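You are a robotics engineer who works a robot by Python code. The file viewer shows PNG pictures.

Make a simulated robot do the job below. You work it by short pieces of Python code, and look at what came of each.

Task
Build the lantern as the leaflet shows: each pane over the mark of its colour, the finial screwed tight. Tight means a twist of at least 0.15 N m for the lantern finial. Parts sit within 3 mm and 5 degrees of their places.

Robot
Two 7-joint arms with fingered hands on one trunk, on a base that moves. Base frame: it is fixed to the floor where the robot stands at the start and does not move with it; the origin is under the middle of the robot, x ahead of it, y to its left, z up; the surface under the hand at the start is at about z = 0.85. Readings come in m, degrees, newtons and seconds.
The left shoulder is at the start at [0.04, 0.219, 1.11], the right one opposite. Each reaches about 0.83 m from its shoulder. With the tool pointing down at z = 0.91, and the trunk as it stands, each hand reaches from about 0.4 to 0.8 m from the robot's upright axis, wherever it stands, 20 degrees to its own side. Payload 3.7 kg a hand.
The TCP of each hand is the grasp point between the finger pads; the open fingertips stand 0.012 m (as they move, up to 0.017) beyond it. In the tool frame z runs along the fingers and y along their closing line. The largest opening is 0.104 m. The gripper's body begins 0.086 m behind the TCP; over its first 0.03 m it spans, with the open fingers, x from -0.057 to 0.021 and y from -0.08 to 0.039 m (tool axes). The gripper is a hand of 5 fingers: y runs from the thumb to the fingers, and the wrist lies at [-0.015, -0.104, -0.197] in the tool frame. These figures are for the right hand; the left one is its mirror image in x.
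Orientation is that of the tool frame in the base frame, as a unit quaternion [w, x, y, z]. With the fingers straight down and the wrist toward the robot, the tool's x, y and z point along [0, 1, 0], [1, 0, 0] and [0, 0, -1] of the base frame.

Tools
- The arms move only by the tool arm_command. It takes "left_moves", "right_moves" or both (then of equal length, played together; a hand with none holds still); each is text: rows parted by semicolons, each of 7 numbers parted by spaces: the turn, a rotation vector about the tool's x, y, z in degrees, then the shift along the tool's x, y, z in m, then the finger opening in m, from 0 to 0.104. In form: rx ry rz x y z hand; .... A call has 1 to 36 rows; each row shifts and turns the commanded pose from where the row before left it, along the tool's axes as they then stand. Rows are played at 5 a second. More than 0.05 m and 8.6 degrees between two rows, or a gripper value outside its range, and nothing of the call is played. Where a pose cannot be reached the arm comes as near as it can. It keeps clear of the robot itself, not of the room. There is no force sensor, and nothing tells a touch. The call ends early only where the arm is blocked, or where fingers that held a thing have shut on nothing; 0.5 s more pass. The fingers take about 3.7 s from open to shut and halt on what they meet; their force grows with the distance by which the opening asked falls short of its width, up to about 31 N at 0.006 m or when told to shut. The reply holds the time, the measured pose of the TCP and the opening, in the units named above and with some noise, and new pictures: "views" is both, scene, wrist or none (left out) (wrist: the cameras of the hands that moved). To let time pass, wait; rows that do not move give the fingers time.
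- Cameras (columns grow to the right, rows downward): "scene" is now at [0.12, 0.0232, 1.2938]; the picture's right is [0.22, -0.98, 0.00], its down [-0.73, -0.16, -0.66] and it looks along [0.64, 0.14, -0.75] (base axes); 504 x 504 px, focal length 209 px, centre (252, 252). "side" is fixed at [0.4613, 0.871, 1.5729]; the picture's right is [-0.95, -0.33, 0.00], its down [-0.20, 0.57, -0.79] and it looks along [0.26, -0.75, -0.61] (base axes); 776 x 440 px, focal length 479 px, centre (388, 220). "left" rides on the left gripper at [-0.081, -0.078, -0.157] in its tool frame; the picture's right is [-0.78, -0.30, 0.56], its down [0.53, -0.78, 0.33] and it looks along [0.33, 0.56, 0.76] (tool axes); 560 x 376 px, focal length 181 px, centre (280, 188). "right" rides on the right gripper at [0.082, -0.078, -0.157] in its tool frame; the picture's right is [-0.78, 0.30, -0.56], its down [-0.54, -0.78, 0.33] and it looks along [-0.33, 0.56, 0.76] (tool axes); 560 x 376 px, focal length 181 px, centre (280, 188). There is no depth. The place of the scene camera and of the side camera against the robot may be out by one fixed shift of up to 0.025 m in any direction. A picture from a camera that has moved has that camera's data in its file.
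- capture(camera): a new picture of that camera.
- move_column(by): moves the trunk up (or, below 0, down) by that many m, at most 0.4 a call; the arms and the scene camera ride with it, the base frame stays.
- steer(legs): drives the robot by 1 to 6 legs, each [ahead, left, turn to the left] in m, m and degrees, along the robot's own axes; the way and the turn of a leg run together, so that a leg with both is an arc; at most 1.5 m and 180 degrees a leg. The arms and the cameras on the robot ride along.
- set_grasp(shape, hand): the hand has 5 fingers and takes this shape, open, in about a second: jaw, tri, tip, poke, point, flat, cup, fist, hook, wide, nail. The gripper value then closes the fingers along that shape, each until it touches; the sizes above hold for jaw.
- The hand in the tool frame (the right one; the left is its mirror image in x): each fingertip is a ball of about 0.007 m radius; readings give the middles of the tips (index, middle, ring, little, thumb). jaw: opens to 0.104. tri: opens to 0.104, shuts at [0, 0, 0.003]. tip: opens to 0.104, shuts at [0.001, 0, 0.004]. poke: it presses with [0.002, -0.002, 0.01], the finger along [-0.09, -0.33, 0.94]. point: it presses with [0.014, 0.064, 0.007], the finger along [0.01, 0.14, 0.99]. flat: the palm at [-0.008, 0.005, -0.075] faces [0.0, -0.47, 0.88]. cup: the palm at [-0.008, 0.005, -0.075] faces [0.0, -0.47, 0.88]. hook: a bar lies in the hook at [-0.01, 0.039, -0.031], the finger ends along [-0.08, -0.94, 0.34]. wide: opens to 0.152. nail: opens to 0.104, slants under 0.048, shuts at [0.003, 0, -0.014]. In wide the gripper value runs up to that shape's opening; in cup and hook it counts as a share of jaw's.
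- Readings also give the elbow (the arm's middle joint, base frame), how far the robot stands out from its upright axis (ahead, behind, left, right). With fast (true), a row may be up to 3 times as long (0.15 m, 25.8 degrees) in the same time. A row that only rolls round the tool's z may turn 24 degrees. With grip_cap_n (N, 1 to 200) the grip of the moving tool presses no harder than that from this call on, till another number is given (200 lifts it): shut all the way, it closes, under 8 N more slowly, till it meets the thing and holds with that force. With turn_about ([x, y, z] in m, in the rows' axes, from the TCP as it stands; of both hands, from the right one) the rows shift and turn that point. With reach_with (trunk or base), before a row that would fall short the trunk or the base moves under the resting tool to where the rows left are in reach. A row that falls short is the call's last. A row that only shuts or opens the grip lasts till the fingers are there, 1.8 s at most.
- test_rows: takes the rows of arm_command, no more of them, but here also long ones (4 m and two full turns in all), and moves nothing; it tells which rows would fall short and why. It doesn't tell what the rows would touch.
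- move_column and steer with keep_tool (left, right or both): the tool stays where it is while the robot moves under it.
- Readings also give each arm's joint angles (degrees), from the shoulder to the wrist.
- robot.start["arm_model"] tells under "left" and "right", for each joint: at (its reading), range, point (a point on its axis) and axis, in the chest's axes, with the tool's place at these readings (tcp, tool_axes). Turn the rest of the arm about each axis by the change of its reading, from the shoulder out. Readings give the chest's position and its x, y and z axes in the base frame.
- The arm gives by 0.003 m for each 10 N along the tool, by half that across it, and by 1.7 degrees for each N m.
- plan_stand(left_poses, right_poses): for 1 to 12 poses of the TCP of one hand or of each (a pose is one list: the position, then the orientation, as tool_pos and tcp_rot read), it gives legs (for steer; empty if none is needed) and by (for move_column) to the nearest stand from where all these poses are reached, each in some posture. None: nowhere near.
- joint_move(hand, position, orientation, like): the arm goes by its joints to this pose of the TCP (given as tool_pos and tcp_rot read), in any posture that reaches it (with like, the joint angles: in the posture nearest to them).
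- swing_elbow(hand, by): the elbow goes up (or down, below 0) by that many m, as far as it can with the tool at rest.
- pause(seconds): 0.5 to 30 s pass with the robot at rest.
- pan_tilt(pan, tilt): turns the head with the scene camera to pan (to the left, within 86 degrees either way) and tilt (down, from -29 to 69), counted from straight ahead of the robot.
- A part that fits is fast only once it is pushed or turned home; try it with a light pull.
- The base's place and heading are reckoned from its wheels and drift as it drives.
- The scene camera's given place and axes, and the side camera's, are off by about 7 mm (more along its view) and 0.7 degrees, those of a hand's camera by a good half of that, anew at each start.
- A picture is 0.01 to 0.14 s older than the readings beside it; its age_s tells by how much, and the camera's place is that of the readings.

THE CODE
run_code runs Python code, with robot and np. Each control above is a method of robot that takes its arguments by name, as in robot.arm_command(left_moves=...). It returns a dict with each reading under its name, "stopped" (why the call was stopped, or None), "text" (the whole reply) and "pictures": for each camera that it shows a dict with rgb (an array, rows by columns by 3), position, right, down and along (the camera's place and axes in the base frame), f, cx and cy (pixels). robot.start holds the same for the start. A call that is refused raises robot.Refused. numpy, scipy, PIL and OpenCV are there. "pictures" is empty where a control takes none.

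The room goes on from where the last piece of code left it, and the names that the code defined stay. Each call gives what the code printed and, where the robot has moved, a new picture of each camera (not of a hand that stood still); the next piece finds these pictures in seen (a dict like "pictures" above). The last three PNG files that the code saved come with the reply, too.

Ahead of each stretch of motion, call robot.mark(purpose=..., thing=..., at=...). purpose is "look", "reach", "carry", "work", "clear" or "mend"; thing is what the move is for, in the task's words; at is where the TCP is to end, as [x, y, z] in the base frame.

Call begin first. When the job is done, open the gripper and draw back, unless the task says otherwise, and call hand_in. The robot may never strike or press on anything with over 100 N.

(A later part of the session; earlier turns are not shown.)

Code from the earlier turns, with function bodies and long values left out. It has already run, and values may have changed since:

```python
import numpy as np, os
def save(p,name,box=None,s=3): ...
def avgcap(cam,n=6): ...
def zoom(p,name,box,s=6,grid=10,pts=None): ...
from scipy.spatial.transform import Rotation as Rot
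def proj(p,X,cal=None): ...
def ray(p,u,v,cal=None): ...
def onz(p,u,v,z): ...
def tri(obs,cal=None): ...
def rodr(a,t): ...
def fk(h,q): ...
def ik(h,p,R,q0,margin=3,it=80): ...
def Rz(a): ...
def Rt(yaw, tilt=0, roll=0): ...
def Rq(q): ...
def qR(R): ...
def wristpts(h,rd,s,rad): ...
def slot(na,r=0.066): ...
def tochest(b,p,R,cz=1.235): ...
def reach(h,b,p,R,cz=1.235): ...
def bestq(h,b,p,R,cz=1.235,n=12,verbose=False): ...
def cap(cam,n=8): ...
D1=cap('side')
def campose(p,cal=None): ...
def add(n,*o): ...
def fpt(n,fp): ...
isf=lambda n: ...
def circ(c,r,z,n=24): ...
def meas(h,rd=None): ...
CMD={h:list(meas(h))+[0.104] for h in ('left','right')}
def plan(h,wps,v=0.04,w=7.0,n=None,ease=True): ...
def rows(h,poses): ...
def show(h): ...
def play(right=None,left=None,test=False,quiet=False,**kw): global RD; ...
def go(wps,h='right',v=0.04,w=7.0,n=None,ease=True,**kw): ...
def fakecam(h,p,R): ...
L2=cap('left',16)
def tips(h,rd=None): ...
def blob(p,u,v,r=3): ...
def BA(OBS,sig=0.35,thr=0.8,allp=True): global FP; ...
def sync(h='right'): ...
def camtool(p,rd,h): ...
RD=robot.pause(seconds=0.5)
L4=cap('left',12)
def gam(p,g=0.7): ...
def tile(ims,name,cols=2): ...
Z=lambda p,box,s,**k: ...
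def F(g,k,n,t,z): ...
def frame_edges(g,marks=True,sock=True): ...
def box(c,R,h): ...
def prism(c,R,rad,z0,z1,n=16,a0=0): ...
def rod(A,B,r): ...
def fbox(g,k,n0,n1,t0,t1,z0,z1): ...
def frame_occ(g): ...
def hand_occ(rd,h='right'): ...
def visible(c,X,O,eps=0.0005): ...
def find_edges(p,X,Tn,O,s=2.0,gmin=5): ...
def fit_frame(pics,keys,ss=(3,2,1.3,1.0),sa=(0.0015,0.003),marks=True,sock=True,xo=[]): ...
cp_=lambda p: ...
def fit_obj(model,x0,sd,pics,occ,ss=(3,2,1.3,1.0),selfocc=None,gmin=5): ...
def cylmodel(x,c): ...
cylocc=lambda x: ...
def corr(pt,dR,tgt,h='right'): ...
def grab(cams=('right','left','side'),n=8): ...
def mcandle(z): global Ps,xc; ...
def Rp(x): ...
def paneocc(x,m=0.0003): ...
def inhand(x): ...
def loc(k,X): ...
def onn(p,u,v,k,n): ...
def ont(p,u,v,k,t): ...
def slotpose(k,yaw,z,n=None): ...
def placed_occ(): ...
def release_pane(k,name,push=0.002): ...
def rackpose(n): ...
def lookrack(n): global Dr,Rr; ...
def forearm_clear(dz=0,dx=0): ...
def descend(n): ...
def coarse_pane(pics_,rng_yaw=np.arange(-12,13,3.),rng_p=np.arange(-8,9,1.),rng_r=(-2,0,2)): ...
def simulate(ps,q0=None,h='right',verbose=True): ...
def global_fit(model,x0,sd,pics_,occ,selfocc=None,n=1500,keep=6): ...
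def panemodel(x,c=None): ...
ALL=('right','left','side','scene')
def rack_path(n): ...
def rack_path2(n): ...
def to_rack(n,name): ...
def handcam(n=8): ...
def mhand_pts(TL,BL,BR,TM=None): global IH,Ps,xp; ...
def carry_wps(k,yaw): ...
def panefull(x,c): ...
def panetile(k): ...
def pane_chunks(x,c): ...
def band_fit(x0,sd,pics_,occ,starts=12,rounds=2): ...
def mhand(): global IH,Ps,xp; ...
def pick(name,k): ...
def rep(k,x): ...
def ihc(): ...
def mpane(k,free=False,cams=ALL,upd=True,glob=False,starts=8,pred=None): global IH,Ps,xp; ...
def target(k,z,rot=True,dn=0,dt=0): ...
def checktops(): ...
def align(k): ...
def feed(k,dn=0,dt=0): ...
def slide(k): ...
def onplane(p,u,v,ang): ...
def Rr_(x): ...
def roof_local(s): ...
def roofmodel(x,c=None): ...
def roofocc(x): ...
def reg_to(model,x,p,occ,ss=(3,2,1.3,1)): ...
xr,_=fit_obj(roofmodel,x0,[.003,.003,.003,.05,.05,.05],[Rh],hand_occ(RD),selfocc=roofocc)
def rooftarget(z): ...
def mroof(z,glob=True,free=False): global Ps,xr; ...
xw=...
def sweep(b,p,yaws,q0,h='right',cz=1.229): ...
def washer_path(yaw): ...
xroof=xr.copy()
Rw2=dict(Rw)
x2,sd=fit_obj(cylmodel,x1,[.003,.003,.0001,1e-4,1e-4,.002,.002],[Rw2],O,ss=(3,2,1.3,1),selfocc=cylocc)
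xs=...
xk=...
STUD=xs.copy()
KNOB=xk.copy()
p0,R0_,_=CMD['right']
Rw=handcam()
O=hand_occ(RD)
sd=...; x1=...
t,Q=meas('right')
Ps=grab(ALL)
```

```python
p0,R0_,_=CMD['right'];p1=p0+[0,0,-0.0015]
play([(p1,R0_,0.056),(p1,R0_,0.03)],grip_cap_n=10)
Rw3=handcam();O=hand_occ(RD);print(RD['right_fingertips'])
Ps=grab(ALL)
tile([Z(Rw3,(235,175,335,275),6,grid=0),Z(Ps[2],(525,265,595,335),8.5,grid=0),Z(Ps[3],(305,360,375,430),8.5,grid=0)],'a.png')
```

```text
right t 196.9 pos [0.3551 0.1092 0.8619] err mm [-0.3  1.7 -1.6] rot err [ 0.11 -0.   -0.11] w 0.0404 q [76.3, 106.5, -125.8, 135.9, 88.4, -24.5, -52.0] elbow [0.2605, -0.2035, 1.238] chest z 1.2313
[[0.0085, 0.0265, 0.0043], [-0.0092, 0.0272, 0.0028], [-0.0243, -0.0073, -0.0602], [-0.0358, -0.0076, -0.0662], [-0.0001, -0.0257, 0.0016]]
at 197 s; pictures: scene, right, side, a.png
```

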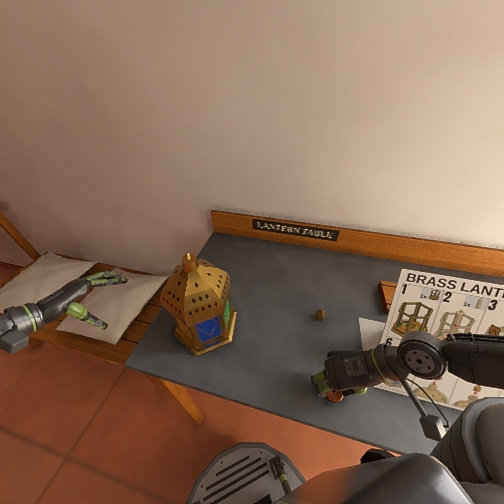

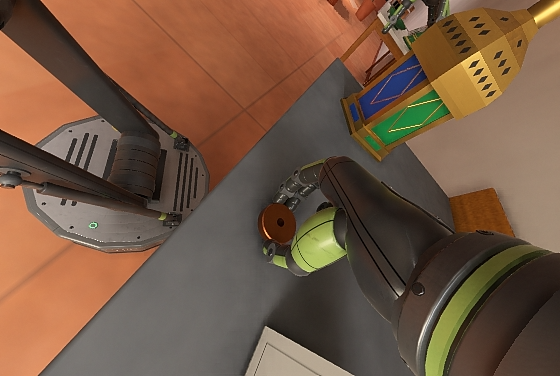

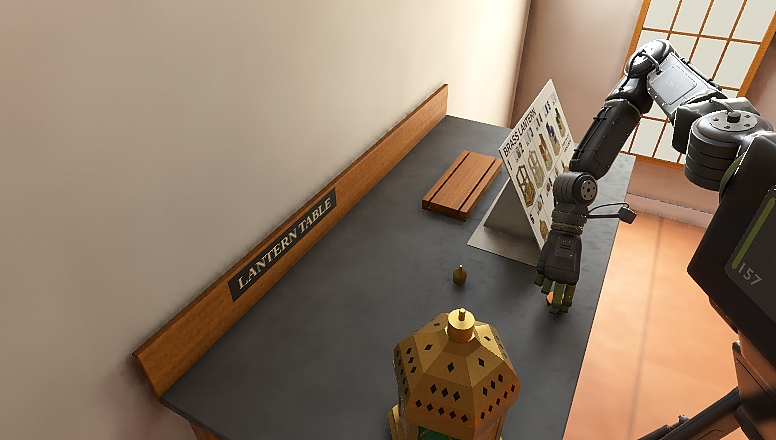

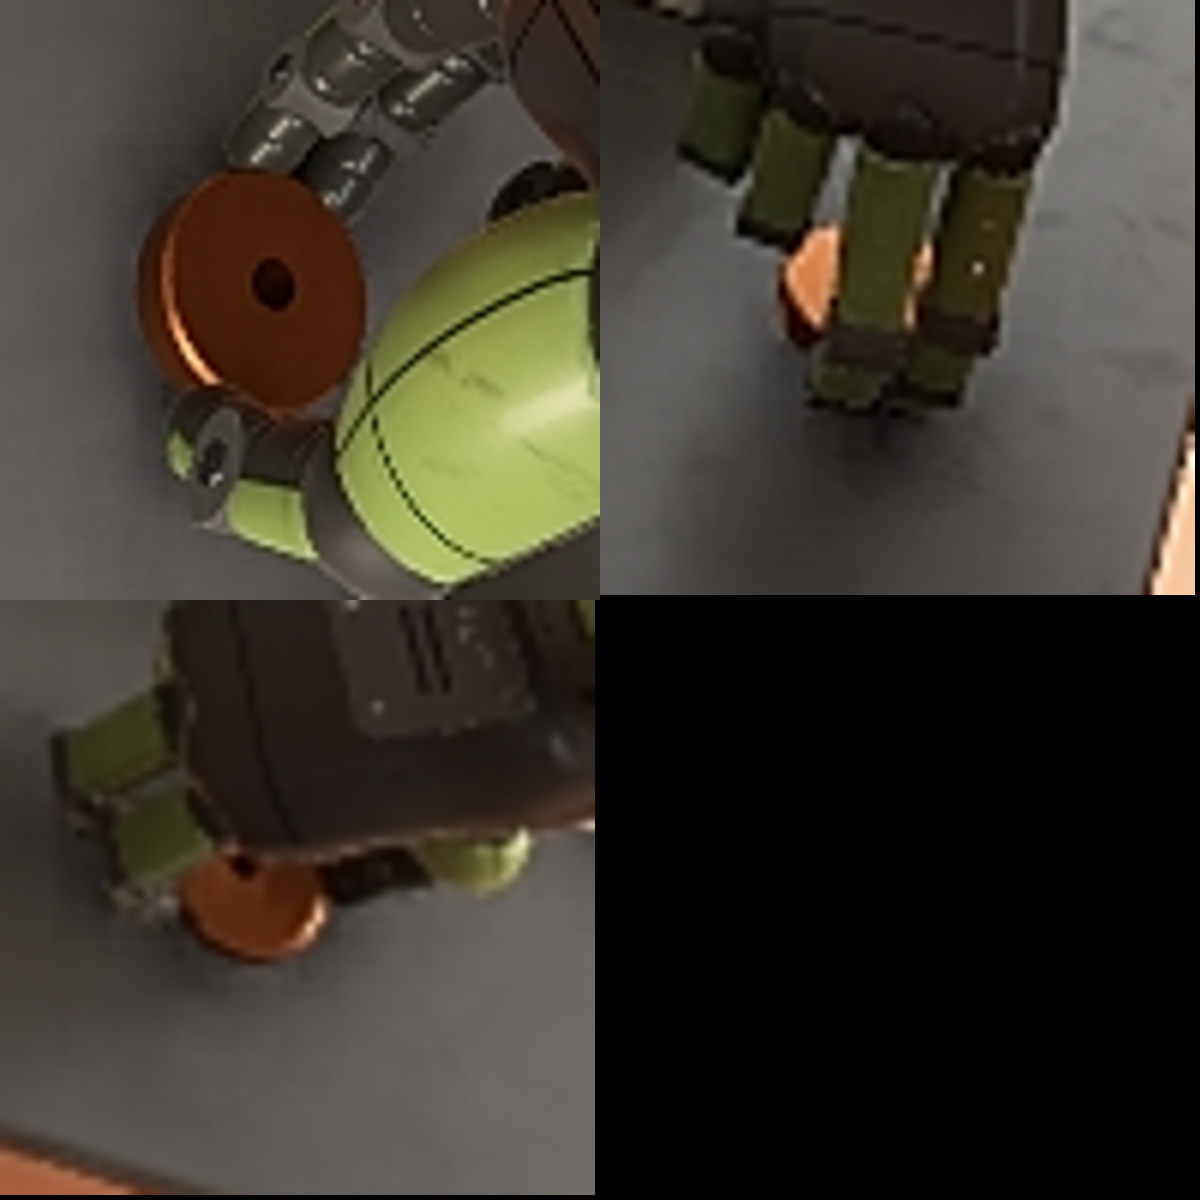

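```python
robot.mark(purpose='carry',thing='washer',at=[0.5055,0.4557,1.138])
p0,R0_,_=CMD['right']
go([(p0+[0,0,0.014],R0_,0.03,0.006),(p0+[0.006,0.008,0.026],R0_,0.03)],v=0.008)
Rw4=handcam();O=hand_occ(RD);print(RD['right_fingertips'])
Ps=grab(ALL)
tile([Z(Rw3,(250,195,310,255),10,grid=10),Z(Rw4,(250,195,310,255),10,grid=10),Z(Ps[2],(525,265,595,335),8.5,grid=0),Z(Ps[3],(305,360,375,430),8.5,grid=0)],'a.png')
```

```text
right t 198.5 pos [0.362  0.1161 0.8851] err mm [ 0.6  0.6 -4.4] rot err [ 0.11 -0.   -0.11] w 0.0391 q [77.0, 108.5, -120.3, 138.7, 89.6, -29.7, -49.3] elbow [0.2526, -0.2055, 1.2387] chest z 1.2312
[[0.0077, 0.0258, 0.0034], [-0.0091, 0.0266, 0.0041], [-0.0252, -0.0041, -0.0657], [-0.0364, -0.0048, -0.0714], [0.0, -0.0259, 0.003]]
at 199 s; pictures: scene, right, side, a.png
```

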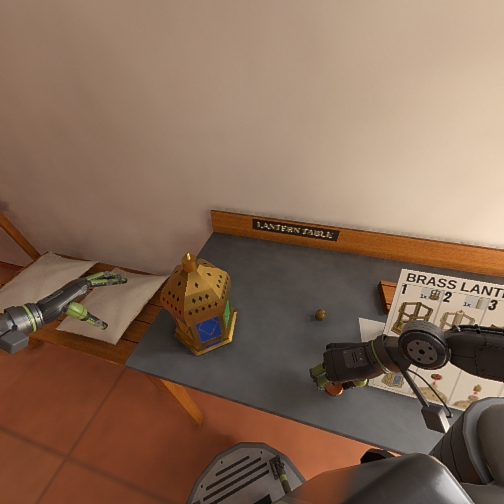

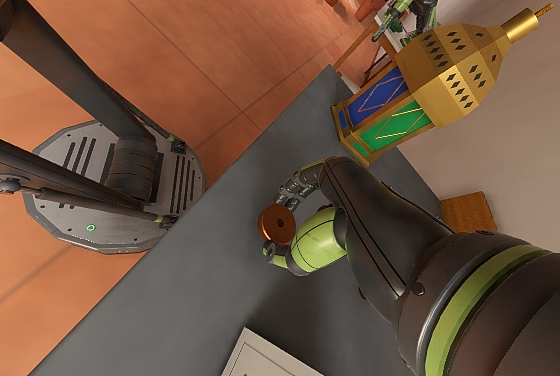

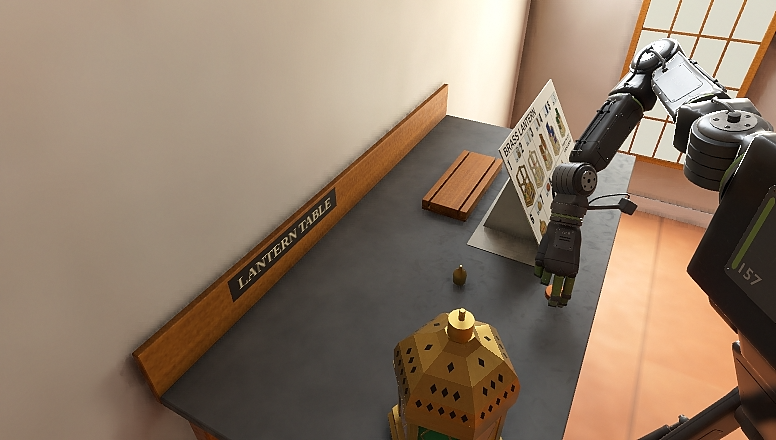

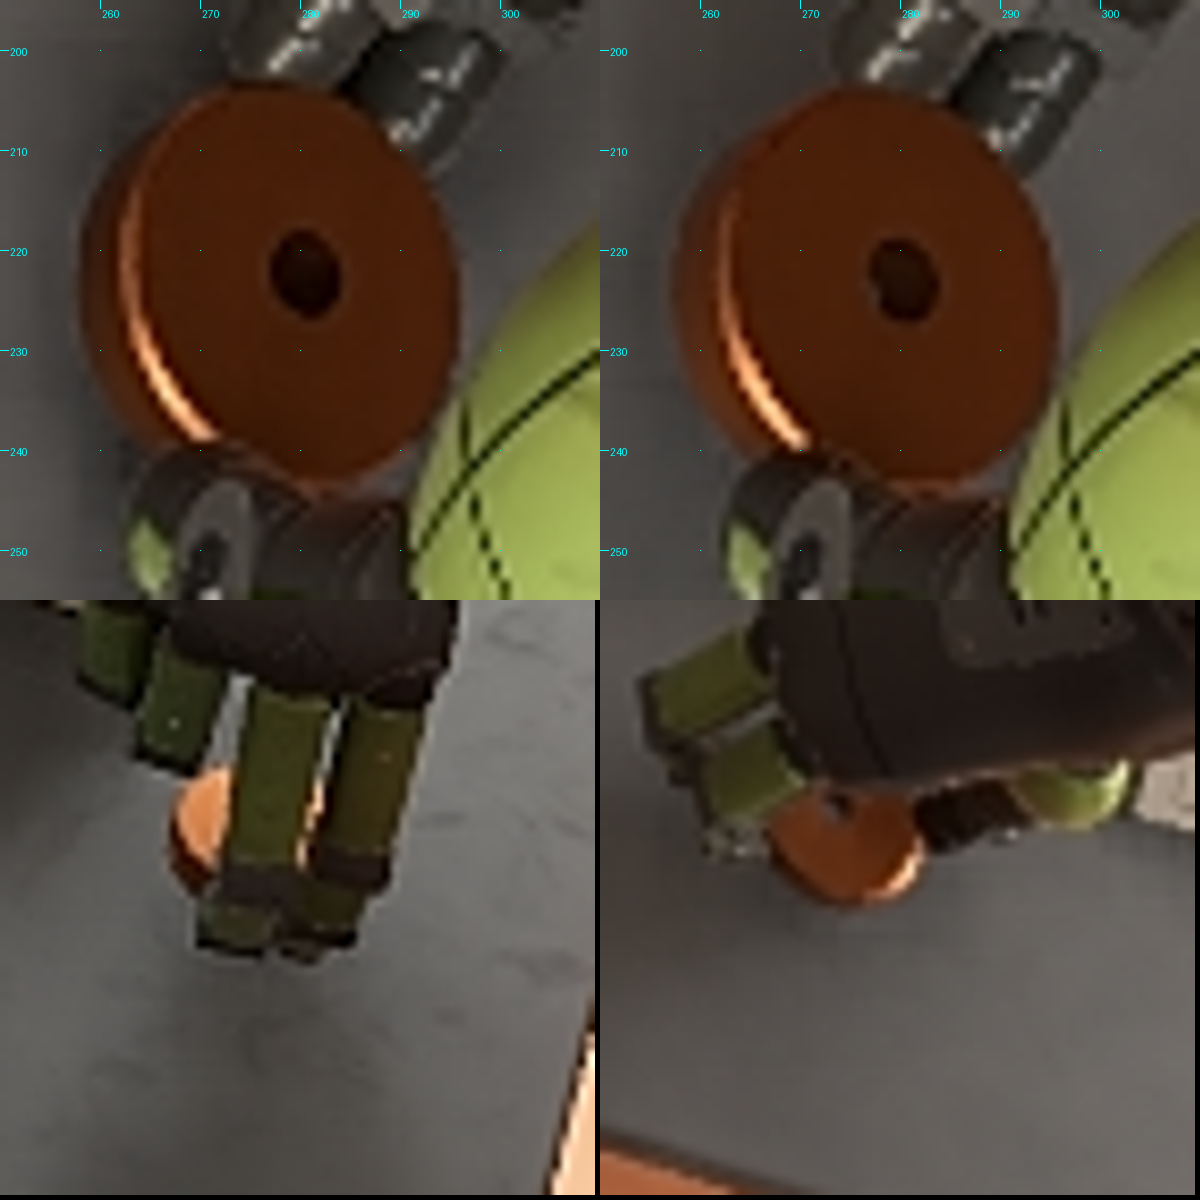

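```python
wp=[([0.40,0.17,0.897],Rt(85),0.03,0.03),([0.465,0.23,0.957],Rt(72),0.03,0.05),([0.515,0.32,1.17],Rt(55),0.03,0.06),([0.5055,0.4557,1.19],Rt(45),0.03,0.02),([0.5055,0.4557,1.164],Rt(45),0.03,0,0.012)]
ps=plan('right',wp,v=0.032,w=6);play(ps,test=True)
play(ps)
Rw5=handcam();Ps=grab(ALL);print(RD['right_fingertips'])
tile([Z(Rw5,(240,190,310,260),8.5,grid=10),Z(Ps[2],(425,275,500,350),8,grid=10),Z(Ps[3],(160,220,220,280),10,grid=10)],'a.png')
```

```text
21 every row is in reach
right fingertips at the last pose, as now bent (base frame): [[0.517, 0.479, 1.159], [0.53, 0.468, 1.159], [0.52, 0.435, 1.229], [0.527, 0.425, 1.234], [0.486, 0.437, 1.16]]
right t 203.7 pos [0.5038 0.4568 1.1624] err mm [-1.7  1.1 -1.6] rot err [-0.06  0.15 -0.18] w 0.0369 q [114.7, 32.9, -94.1, 109.8, 80.4, -73.0, 62.5] elbow [0.4881, 0.0796, 1.3439] chest z 1.2291
[[0.0077, 0.0258, 0.0034], [-0.0091, 0.0266, 0.0041], [-0.0252, -0.0041, -0.0657], [-0.0364, -0.0048, -0.0714], [0.0, -0.0259, 0.003]]
at 204 s; pictures: scene, right, side, a.png
```

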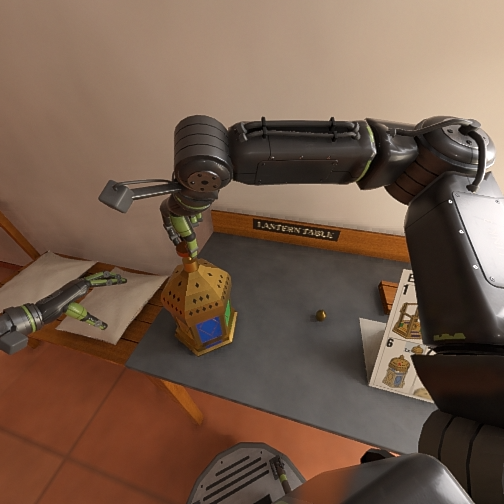

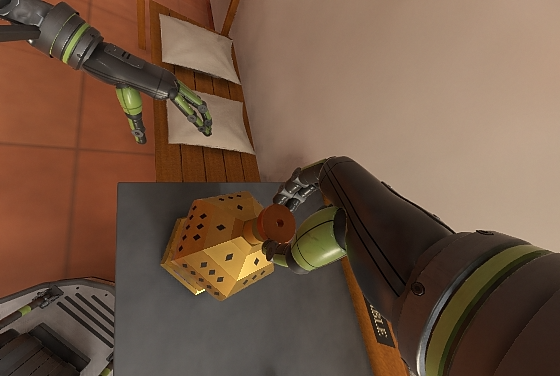

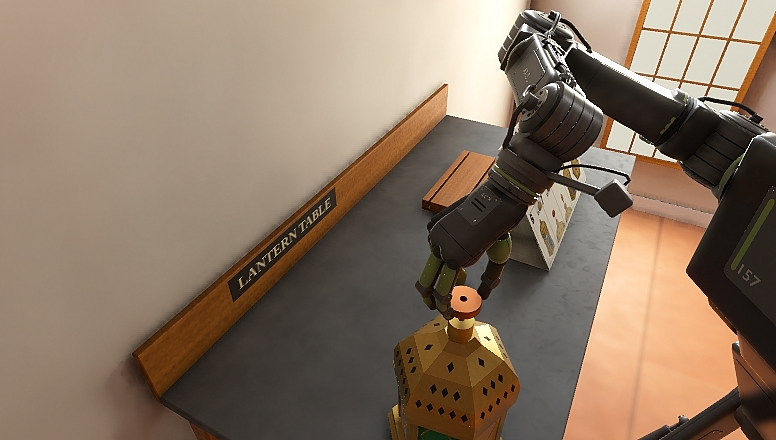

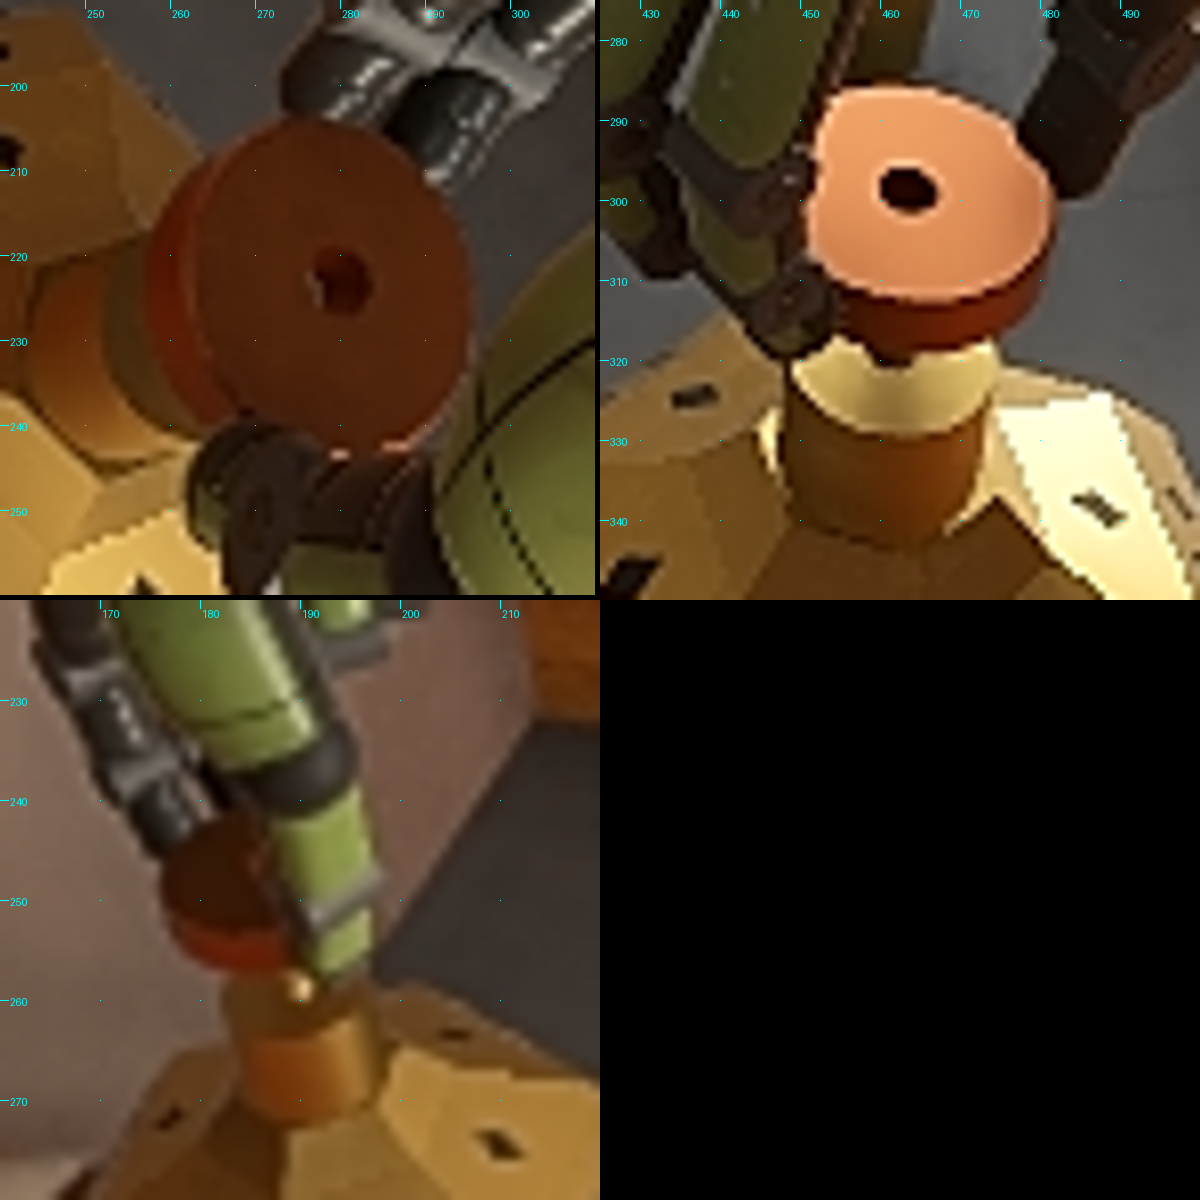

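```python
def washmodel(x,c):
    X,T=cylmodel(x,c);R=Rot.from_rotvec([x[3],x[4],0]).as_matrix()
    th=np.linspace(0,2*np.pi,24,endpoint=False);C=np.stack([np.cos(th),np.sin(th),0*th],1);Tt=np.stack([-np.sin(th),np.cos(th),0*th],1)
    k=np.r_[np.arange(72),np.arange(75,112,6)]
    return np.vstack([X[k],(C*x[7]+[0,0,x[6]])@R.T+x[:3]]),np.vstack([T[k],Tt@R.T])
def regd(xo):
    P=[handcam()]+grab(('side','scene'));O=hand_occ(RD)
    for p in P:
        a=p['adj'].copy();reg_to(roofmodel,xroof,p,O+roofocc(xroof)+xo);print(p['cam'],'reg',((p['adj']-a)[:3]*1e3).round(1),np.degrees((p['adj']-a)[3:]).round(2))
    return P,O
def mwash(x0=None):
    global Pw,xw
    t,Q=meas('right')
    if x0 is None: x0=np.r_[t+Q@[0,0.001,0.011],0,0,0.0217,0.010,0.0044]
    Pw,O=regd(cylocc(x0*[1,1,1,1,1,1.1,1,1]))
    xw,sd=fit_obj(washmodel,x0,[.003,.003,.003,.04,.04,.0005,.0005,.0005],Pw,O,ss=(3,2,1.3,1),selfocc=cylocc)
    print('bottom off',((xw[:3]-STUD[:3])*1e3).round(2),'tilt',np.degrees(xw[3:5]).round(2),(xw[5:]*1e3).round(2),'sd',(sd[:3]*1e3).round(2),np.degrees(sd[3:5]).round(2))
    tile([Z(Pw[0],(240,190,310,260),8.5,grid=0,pts=Pw[0]['oe']),Z(Pw[1],(425,275,500,350),8,grid=0,pts=Pw[1]['oe']),Z(Pw[2],(160,220,220,280),10,grid=0,pts=Pw[2]['oe'])],'a.png')
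mwash()
top=xw[:3]+[0,0,xw[6]]
B=[blob(p,*proj(p,top).ravel()[:2],r=6) for p in Pw[:2]];print([b[1:] for b in B]);print(tri(B), STUD[:3],xroof)
```

```text
right reg [1.2 1.1 0. ] [-0.14 -0.06  0.05]
side reg [-0.3 -1.   0.5] [-0.09  0.05  0.03]
scene reg [-1.5 -0.8  0.6] [-0.08  0.1  -0.03]
[('right', 47, 0.2), ('side', 53, 0.12), ('scene', 20, 0.11)]
bottom off [ 0.53 -0.1  24.02] tilt [0.36 0.76] [21.48 11.22  4.17] sd [0.15 0.13 0.25] [0.56 0.64]
[(np.float64(280.4338435499301), np.float64(223.26416586945322)), (np.float64(463.5144250531943), np.float64(298.79698222028327))]
[0.5062 0.4553 1.1626] [0.5055 0.4556 1.1274] [ 0.5053  0.4557  1.002   0.4971 -0.0015  0.0025]
at 204 s; pictures: a.png
```

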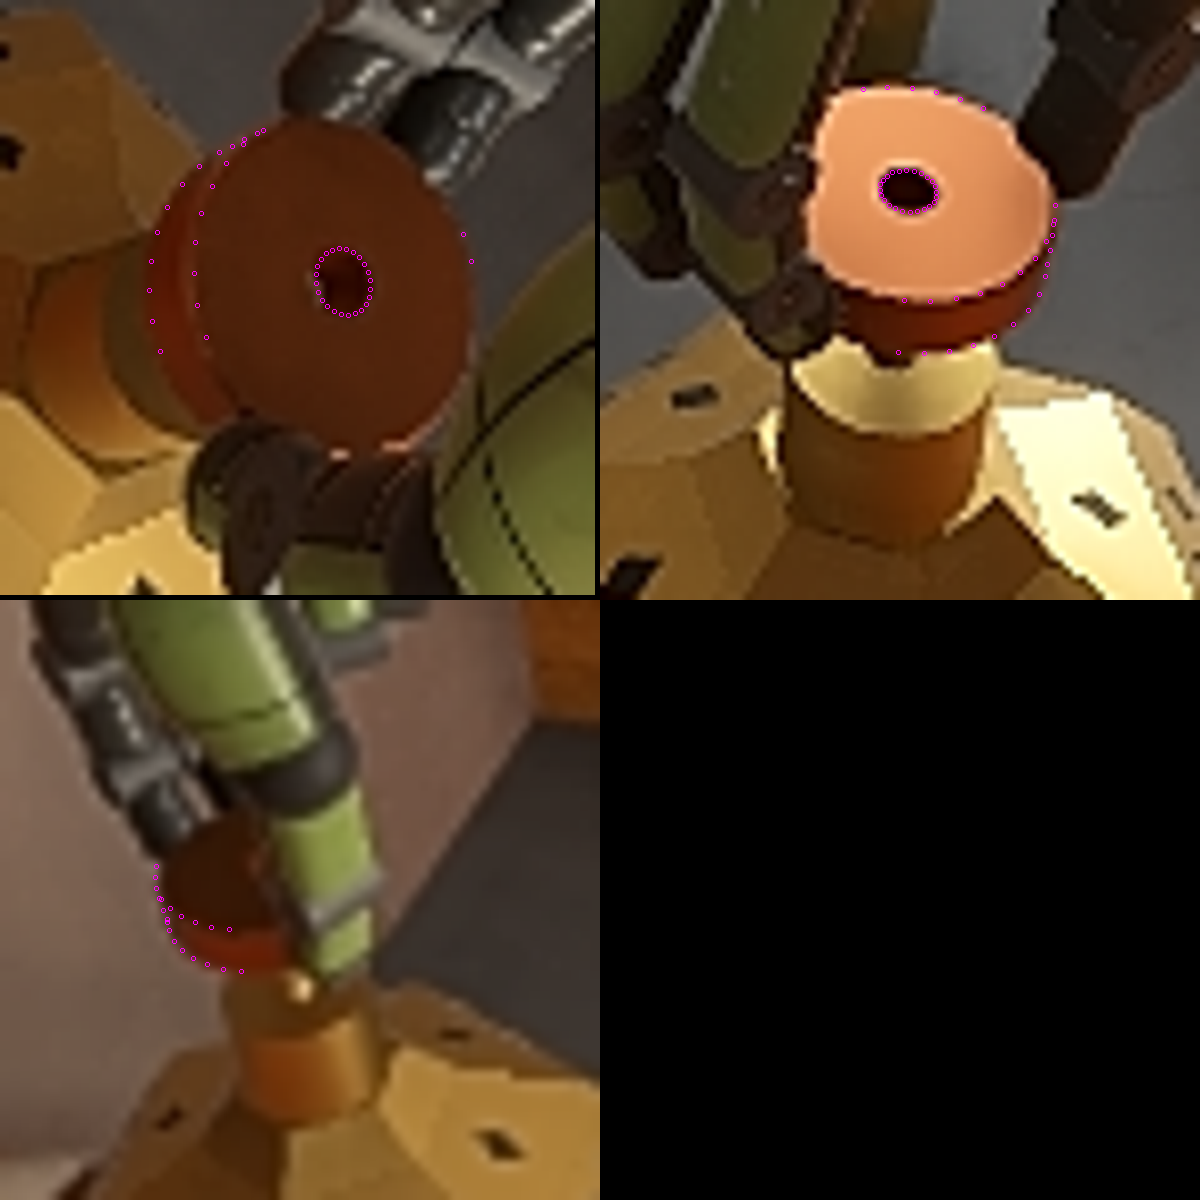

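```python
p0,R0_,_=CMD['right']
go([(p0+[-0.0005,0.00025,-0.007],R0_,0.03)],v=0.004)
mwash(xw+[-.0005,0.00025,-.007,0,0,0,0,0])
xk,sd=fit_obj(cylmodel,KNOB,[.002,.002,.0001,1e-4,1e-4,.0002,.0002],[dict(p) for p in Pw],cylocc(xw)+hand_occ(RD),ss=(2,1.3,1),selfocc=cylocc);print('knob',xk-KNOB)
```

```text
right t 204.8 pos [0.5056 0.4561 1.1572] err mm [0.6 0.2 0.2] rot err [-0.06  0.15 -0.18] w 0.0369 q [114.0, 33.0, -94.5, 110.3, 79.5, -72.6, 63.1] elbow [0.4887, 0.078, 1.3426] chest z 1.2291
right reg [-0.8  1.4 -0.2] [-0.2  -0.11  0.09]
side reg [-0.4 -1.   0.6] [-0.09  0.05  0.03]
scene reg [-1.5 -0.8  0.7] [-0.1   0.11 -0.03]
[('right', 50, 0.13), ('side', 55, 0.1), ('scene', 22, 0.29)]
bottom off [ 0.25 -0.46 16.95] tilt [0.05 0.64] [21.31 11.88  4.16] sd [0.15 0.12 0.23] [0.5  0.62]
[('right', 44, 0.19), ('side', 52, 0.11), ('scene', 60, 0.2)]
knob [ 0.0001  0.0001  0.     -0.      0.      0.     -0.    ]
at 205 s; pictures: scene, right, side, a.png
```

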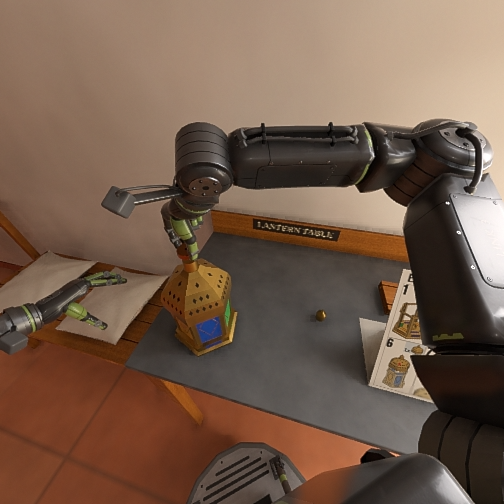

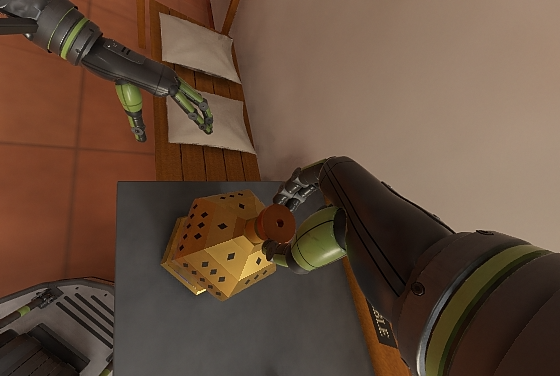

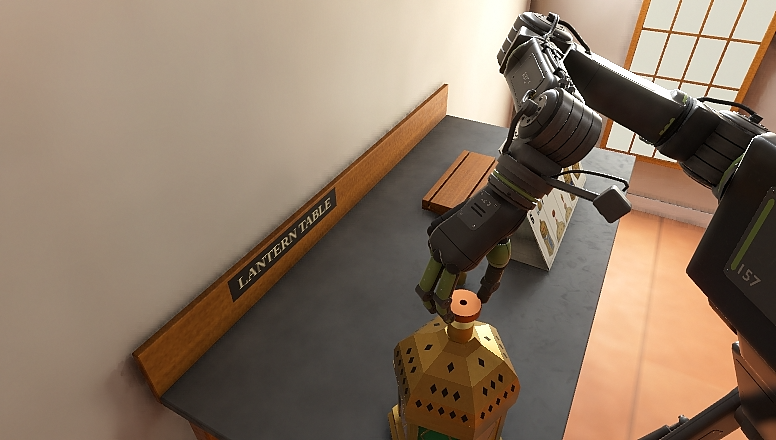

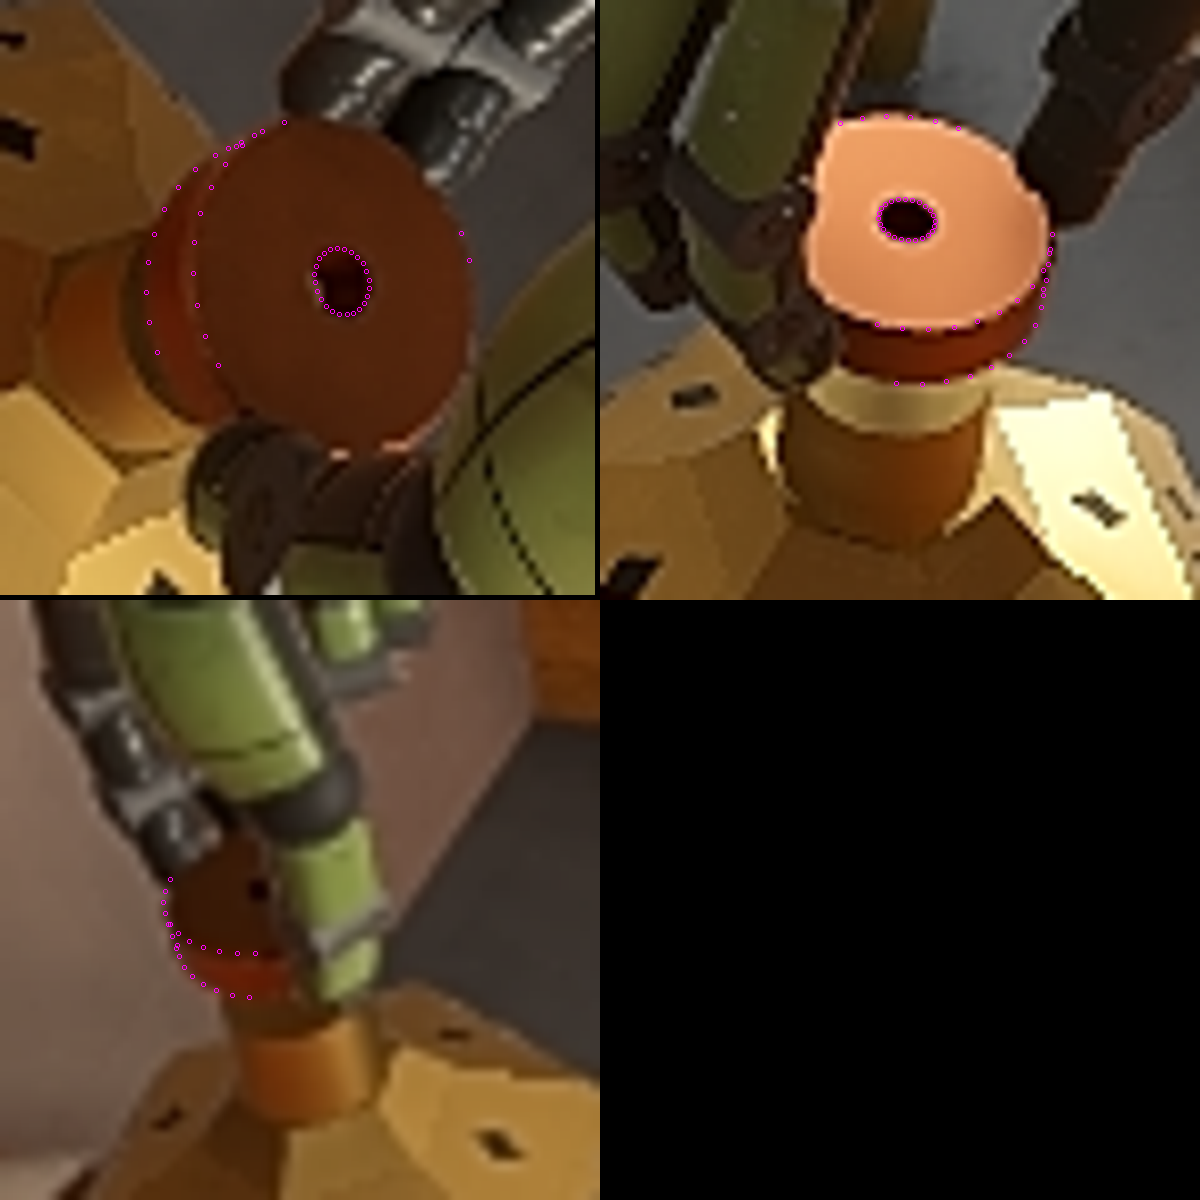

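```python
p0,R0_,_=CMD['right']
play([(p0+[-0.0002,0.0007,-0.0007],R0_,0.03),(p0+[-0.0002,0.0007,-0.0025],R0_,0.03),(p0+[-0.0002,0.0007,-0.0045],R0_,0.03)])
mwash(xw+[-.0002,0.0007,-.0045,0,0,0,0,0]);print(RD['right_fingertips'])
```

```text
right t 205.7 pos [0.5054 0.4571 1.151 ] err mm [ 0.6  0.5 -1.5] rot err [-0.06  0.15 -0.18] w 0.0373 q [113.5, 32.8, -94.7, 110.6, 78.8, -72.3, 63.6] elbow [0.4886, 0.0813, 1.3405] chest z 1.2291
right reg [-0.2  1.1 -1.1] [-0.19 -0.15  0.04]
side reg [-0.5 -1.1  0.6] [-0.1   0.06  0.02]
scene reg [-1.2 -0.8  0.6] [-0.09  0.08 -0.04]
[('right', 49, 0.1), ('side', 55, 0.1), ('scene', 22, 0.21)]
bottom off [ 0.11  0.52 12.27] tilt [0.32 0.85] [21.41 11.83  4.31] sd [0.14 0.11 0.24] [0.49 0.6 ]
[[0.0077, 0.0258, 0.0034], [-0.0091, 0.0266, 0.0041], [-0.0252, -0.0041, -0.0657], [-0.0364, -0.0048, -0.0714], [0.0, -0.0259, 0.003]]
at 206 s; pictures: scene, right, side, a.png
```

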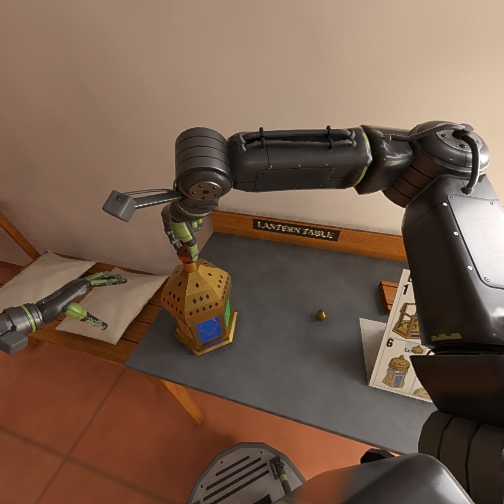

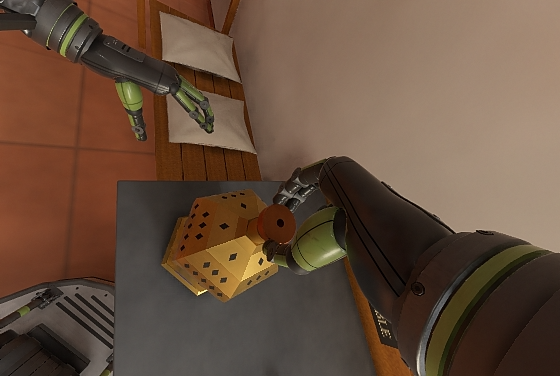

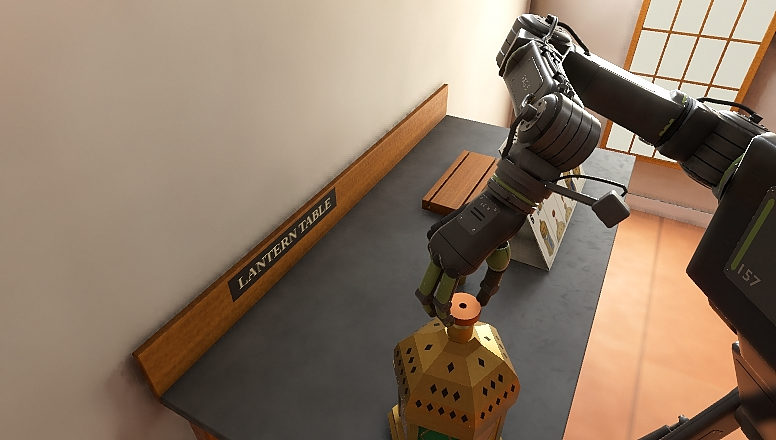

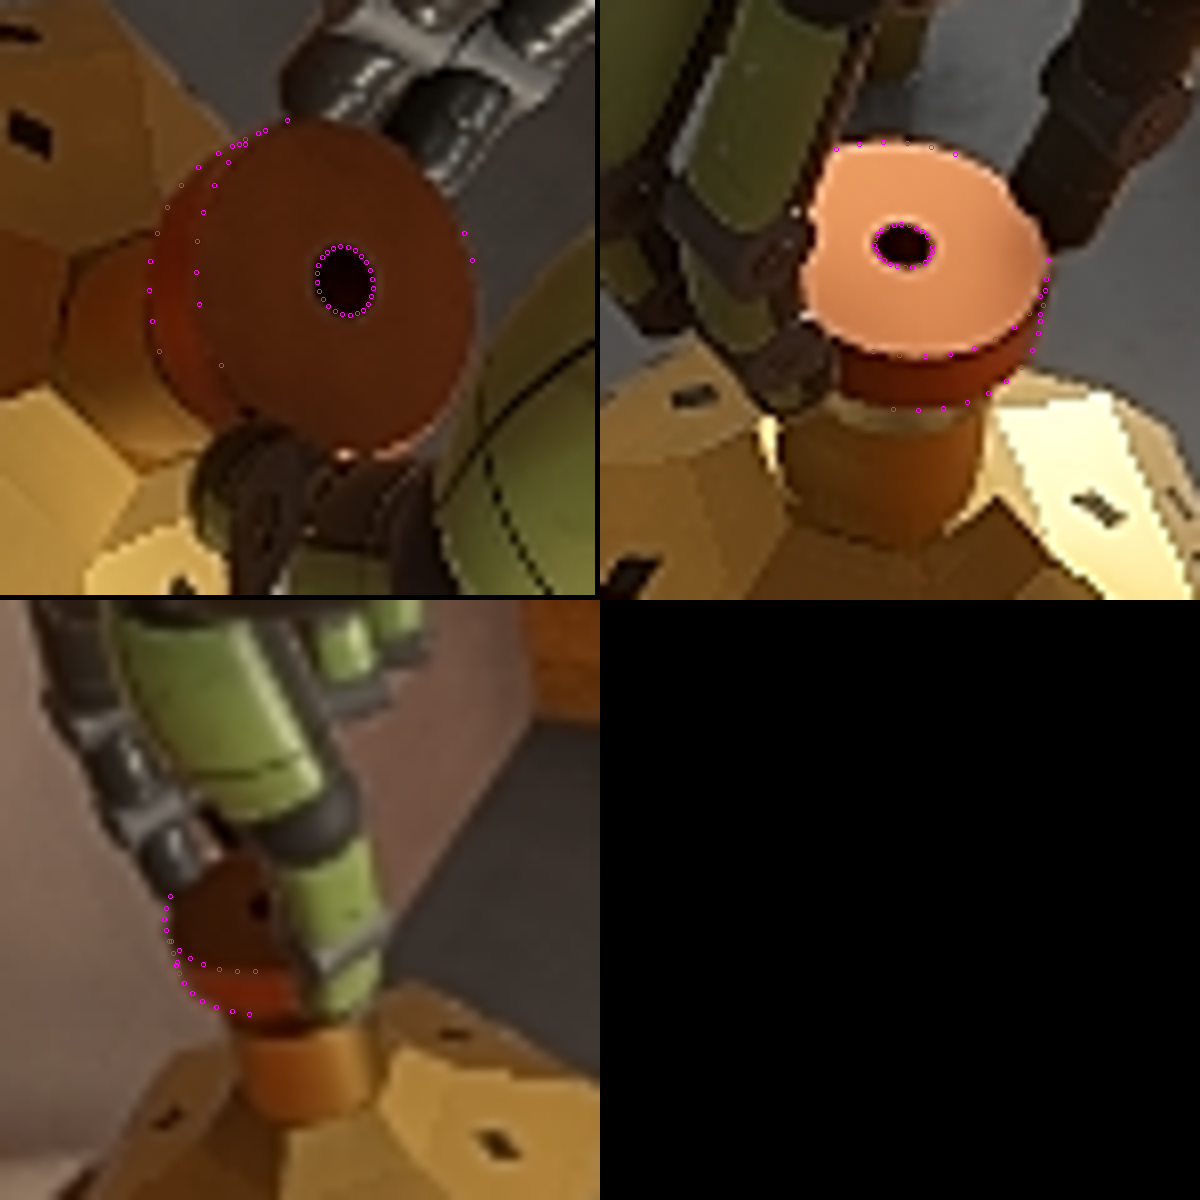

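```python
p0,R0_,_=CMD['right']
go([(p0+[0,-0.0003,-0.0132],R0_,0.03)],v=0.004)
mwash(xw+[0,-0.0003,-.0122,0,0,0,0,0]);print(RD['right_fingertips'])
```

```text
right t 207.1 pos [0.5043 0.4562 1.1389] err mm [-0.5 -0.1 -0.4] rot err [-0.06  0.15 -0.18] w 0.0374 q [112.2, 33.1, -95.4, 111.6, 76.9, -71.6, 64.6] elbow [0.4921, 0.0831, 1.3332] chest z 1.2291
right reg [ 0.5  0.6 -0.5] [-0.16 -0.12  0.1 ]
side reg [-0.4 -1.1  0.5] [-0.1   0.05  0.03]
scene reg [-1.2 -0.7  0.4] [-0.08  0.09 -0.02]
[('right', 47, 0.21), ('side', 55, 0.18), ('scene', 21, 0.11)]
bottom off [0.06 0.17 0.79] tilt [-0.06 -0.01] [21.3  11.9   4.64] sd [0.14 0.12 0.29] [0.5 0.6]
[[0.0077, 0.0258, 0.0034], [-0.0091, 0.0266, 0.0041], [-0.0252, -0.0041, -0.0657], [-0.0364, -0.0048, -0.0714], [0.0, -0.0259, 0.003]]
at 207 s; pictures: scene, right, side, a.png
```

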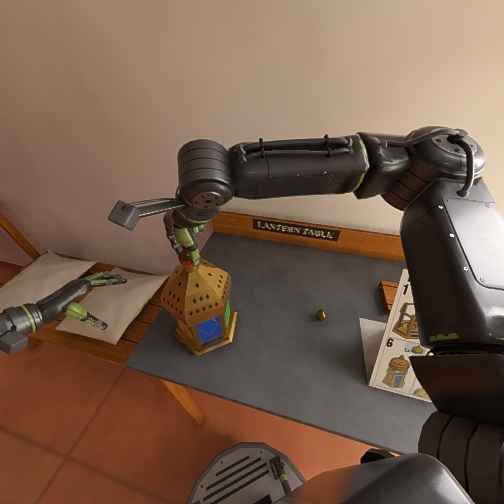

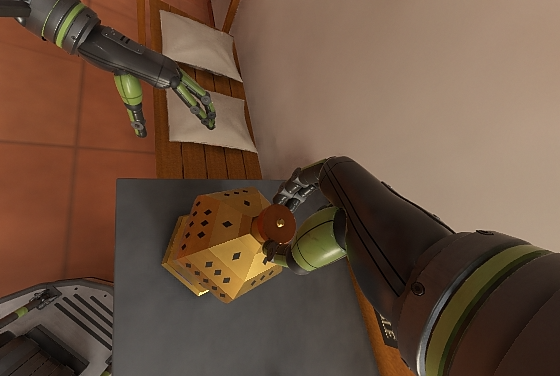

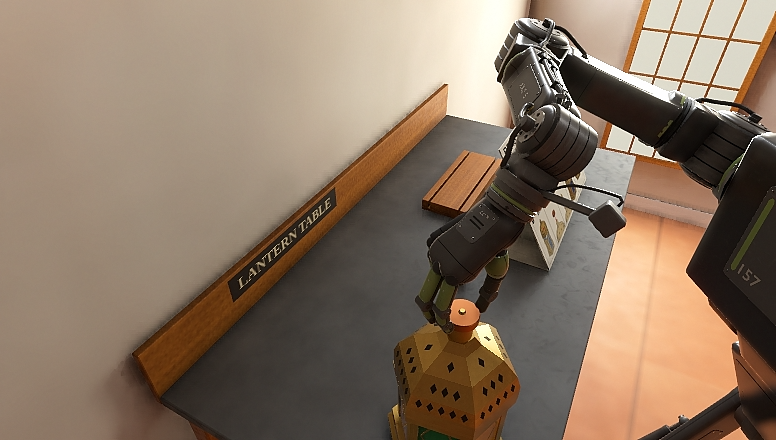

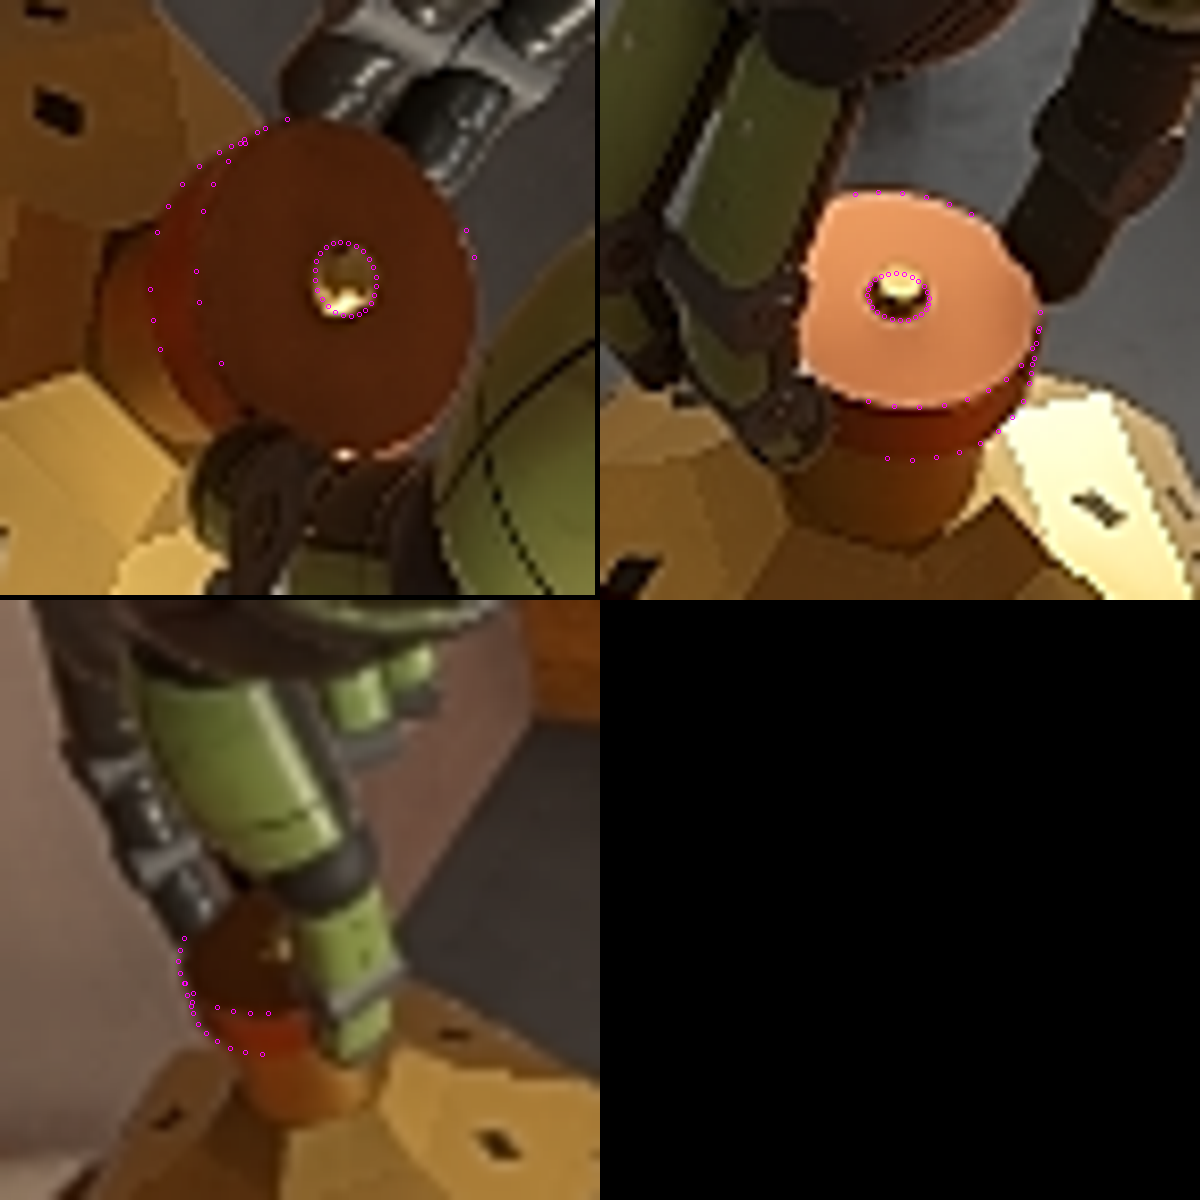

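```python
p0,R0_,_=CMD['right']
robot.mark(purpose='clear',thing='washer',at=[float(v) for v in p0+[0,0,0.04]])
play([(p0,R0_,0.054)])
mwash(xw)
xx,sd=fit_obj(cylmodel,xw[:7],[.002,.002,.002,.02,.02,.0003,.0003],[dict(p) for p in Pw],hand_occ(RD),ss=(2,1.3,1),selfocc=cylocc);print('washer',(xx[:3]-STUD[:3])*1e3,xx[3:])
tile([Z(L2,(505,85,560,140),11,grid=10),Z(D1,(445,257,475,287),20,grid=10),Z(L4,(505,85,560,140),11,grid=10),Z(Pw[2],(306,299,336,329),20,grid=10)],'b.png')
```

```text
right t 208.4 pos [0.5039 0.4567 1.1382] err mm [-0.9  0.4 -1.1] rot err [-0.06  0.15 -0.18] w 0.054 q [112.1, 33.0, -95.5, 111.6, 76.8, -71.6, 64.7] elbow [0.4883, 0.0821, 1.3318] chest z 1.2291
right reg [0.1 1.1 0. ] [-0.14 -0.1   0.06]
side reg [-0.3 -1.1  0.6] [-0.1   0.05  0.03]
scene reg [-1.4 -0.6  0.4] [-0.07  0.1  -0.03]
[('right', 60, 0.25), ('side', 67, 0.19), ('scene', 24, 0.11)]
bottom off [-0.26  0.05  0.04] tilt [0.48 0.95] [21.18 12.    4.61] sd [0.12 0.11 0.25] [0.45 0.44]
[('right', 53, 0.22), ('side', 59, 0.18), ('scene', 41, 0.1)]
washer [-0.2608  0.3349  0.1042] [0.0126 0.0196 0.0212 0.0119]
at 208 s; pictures: scene, right, side, a.png, b.png
```

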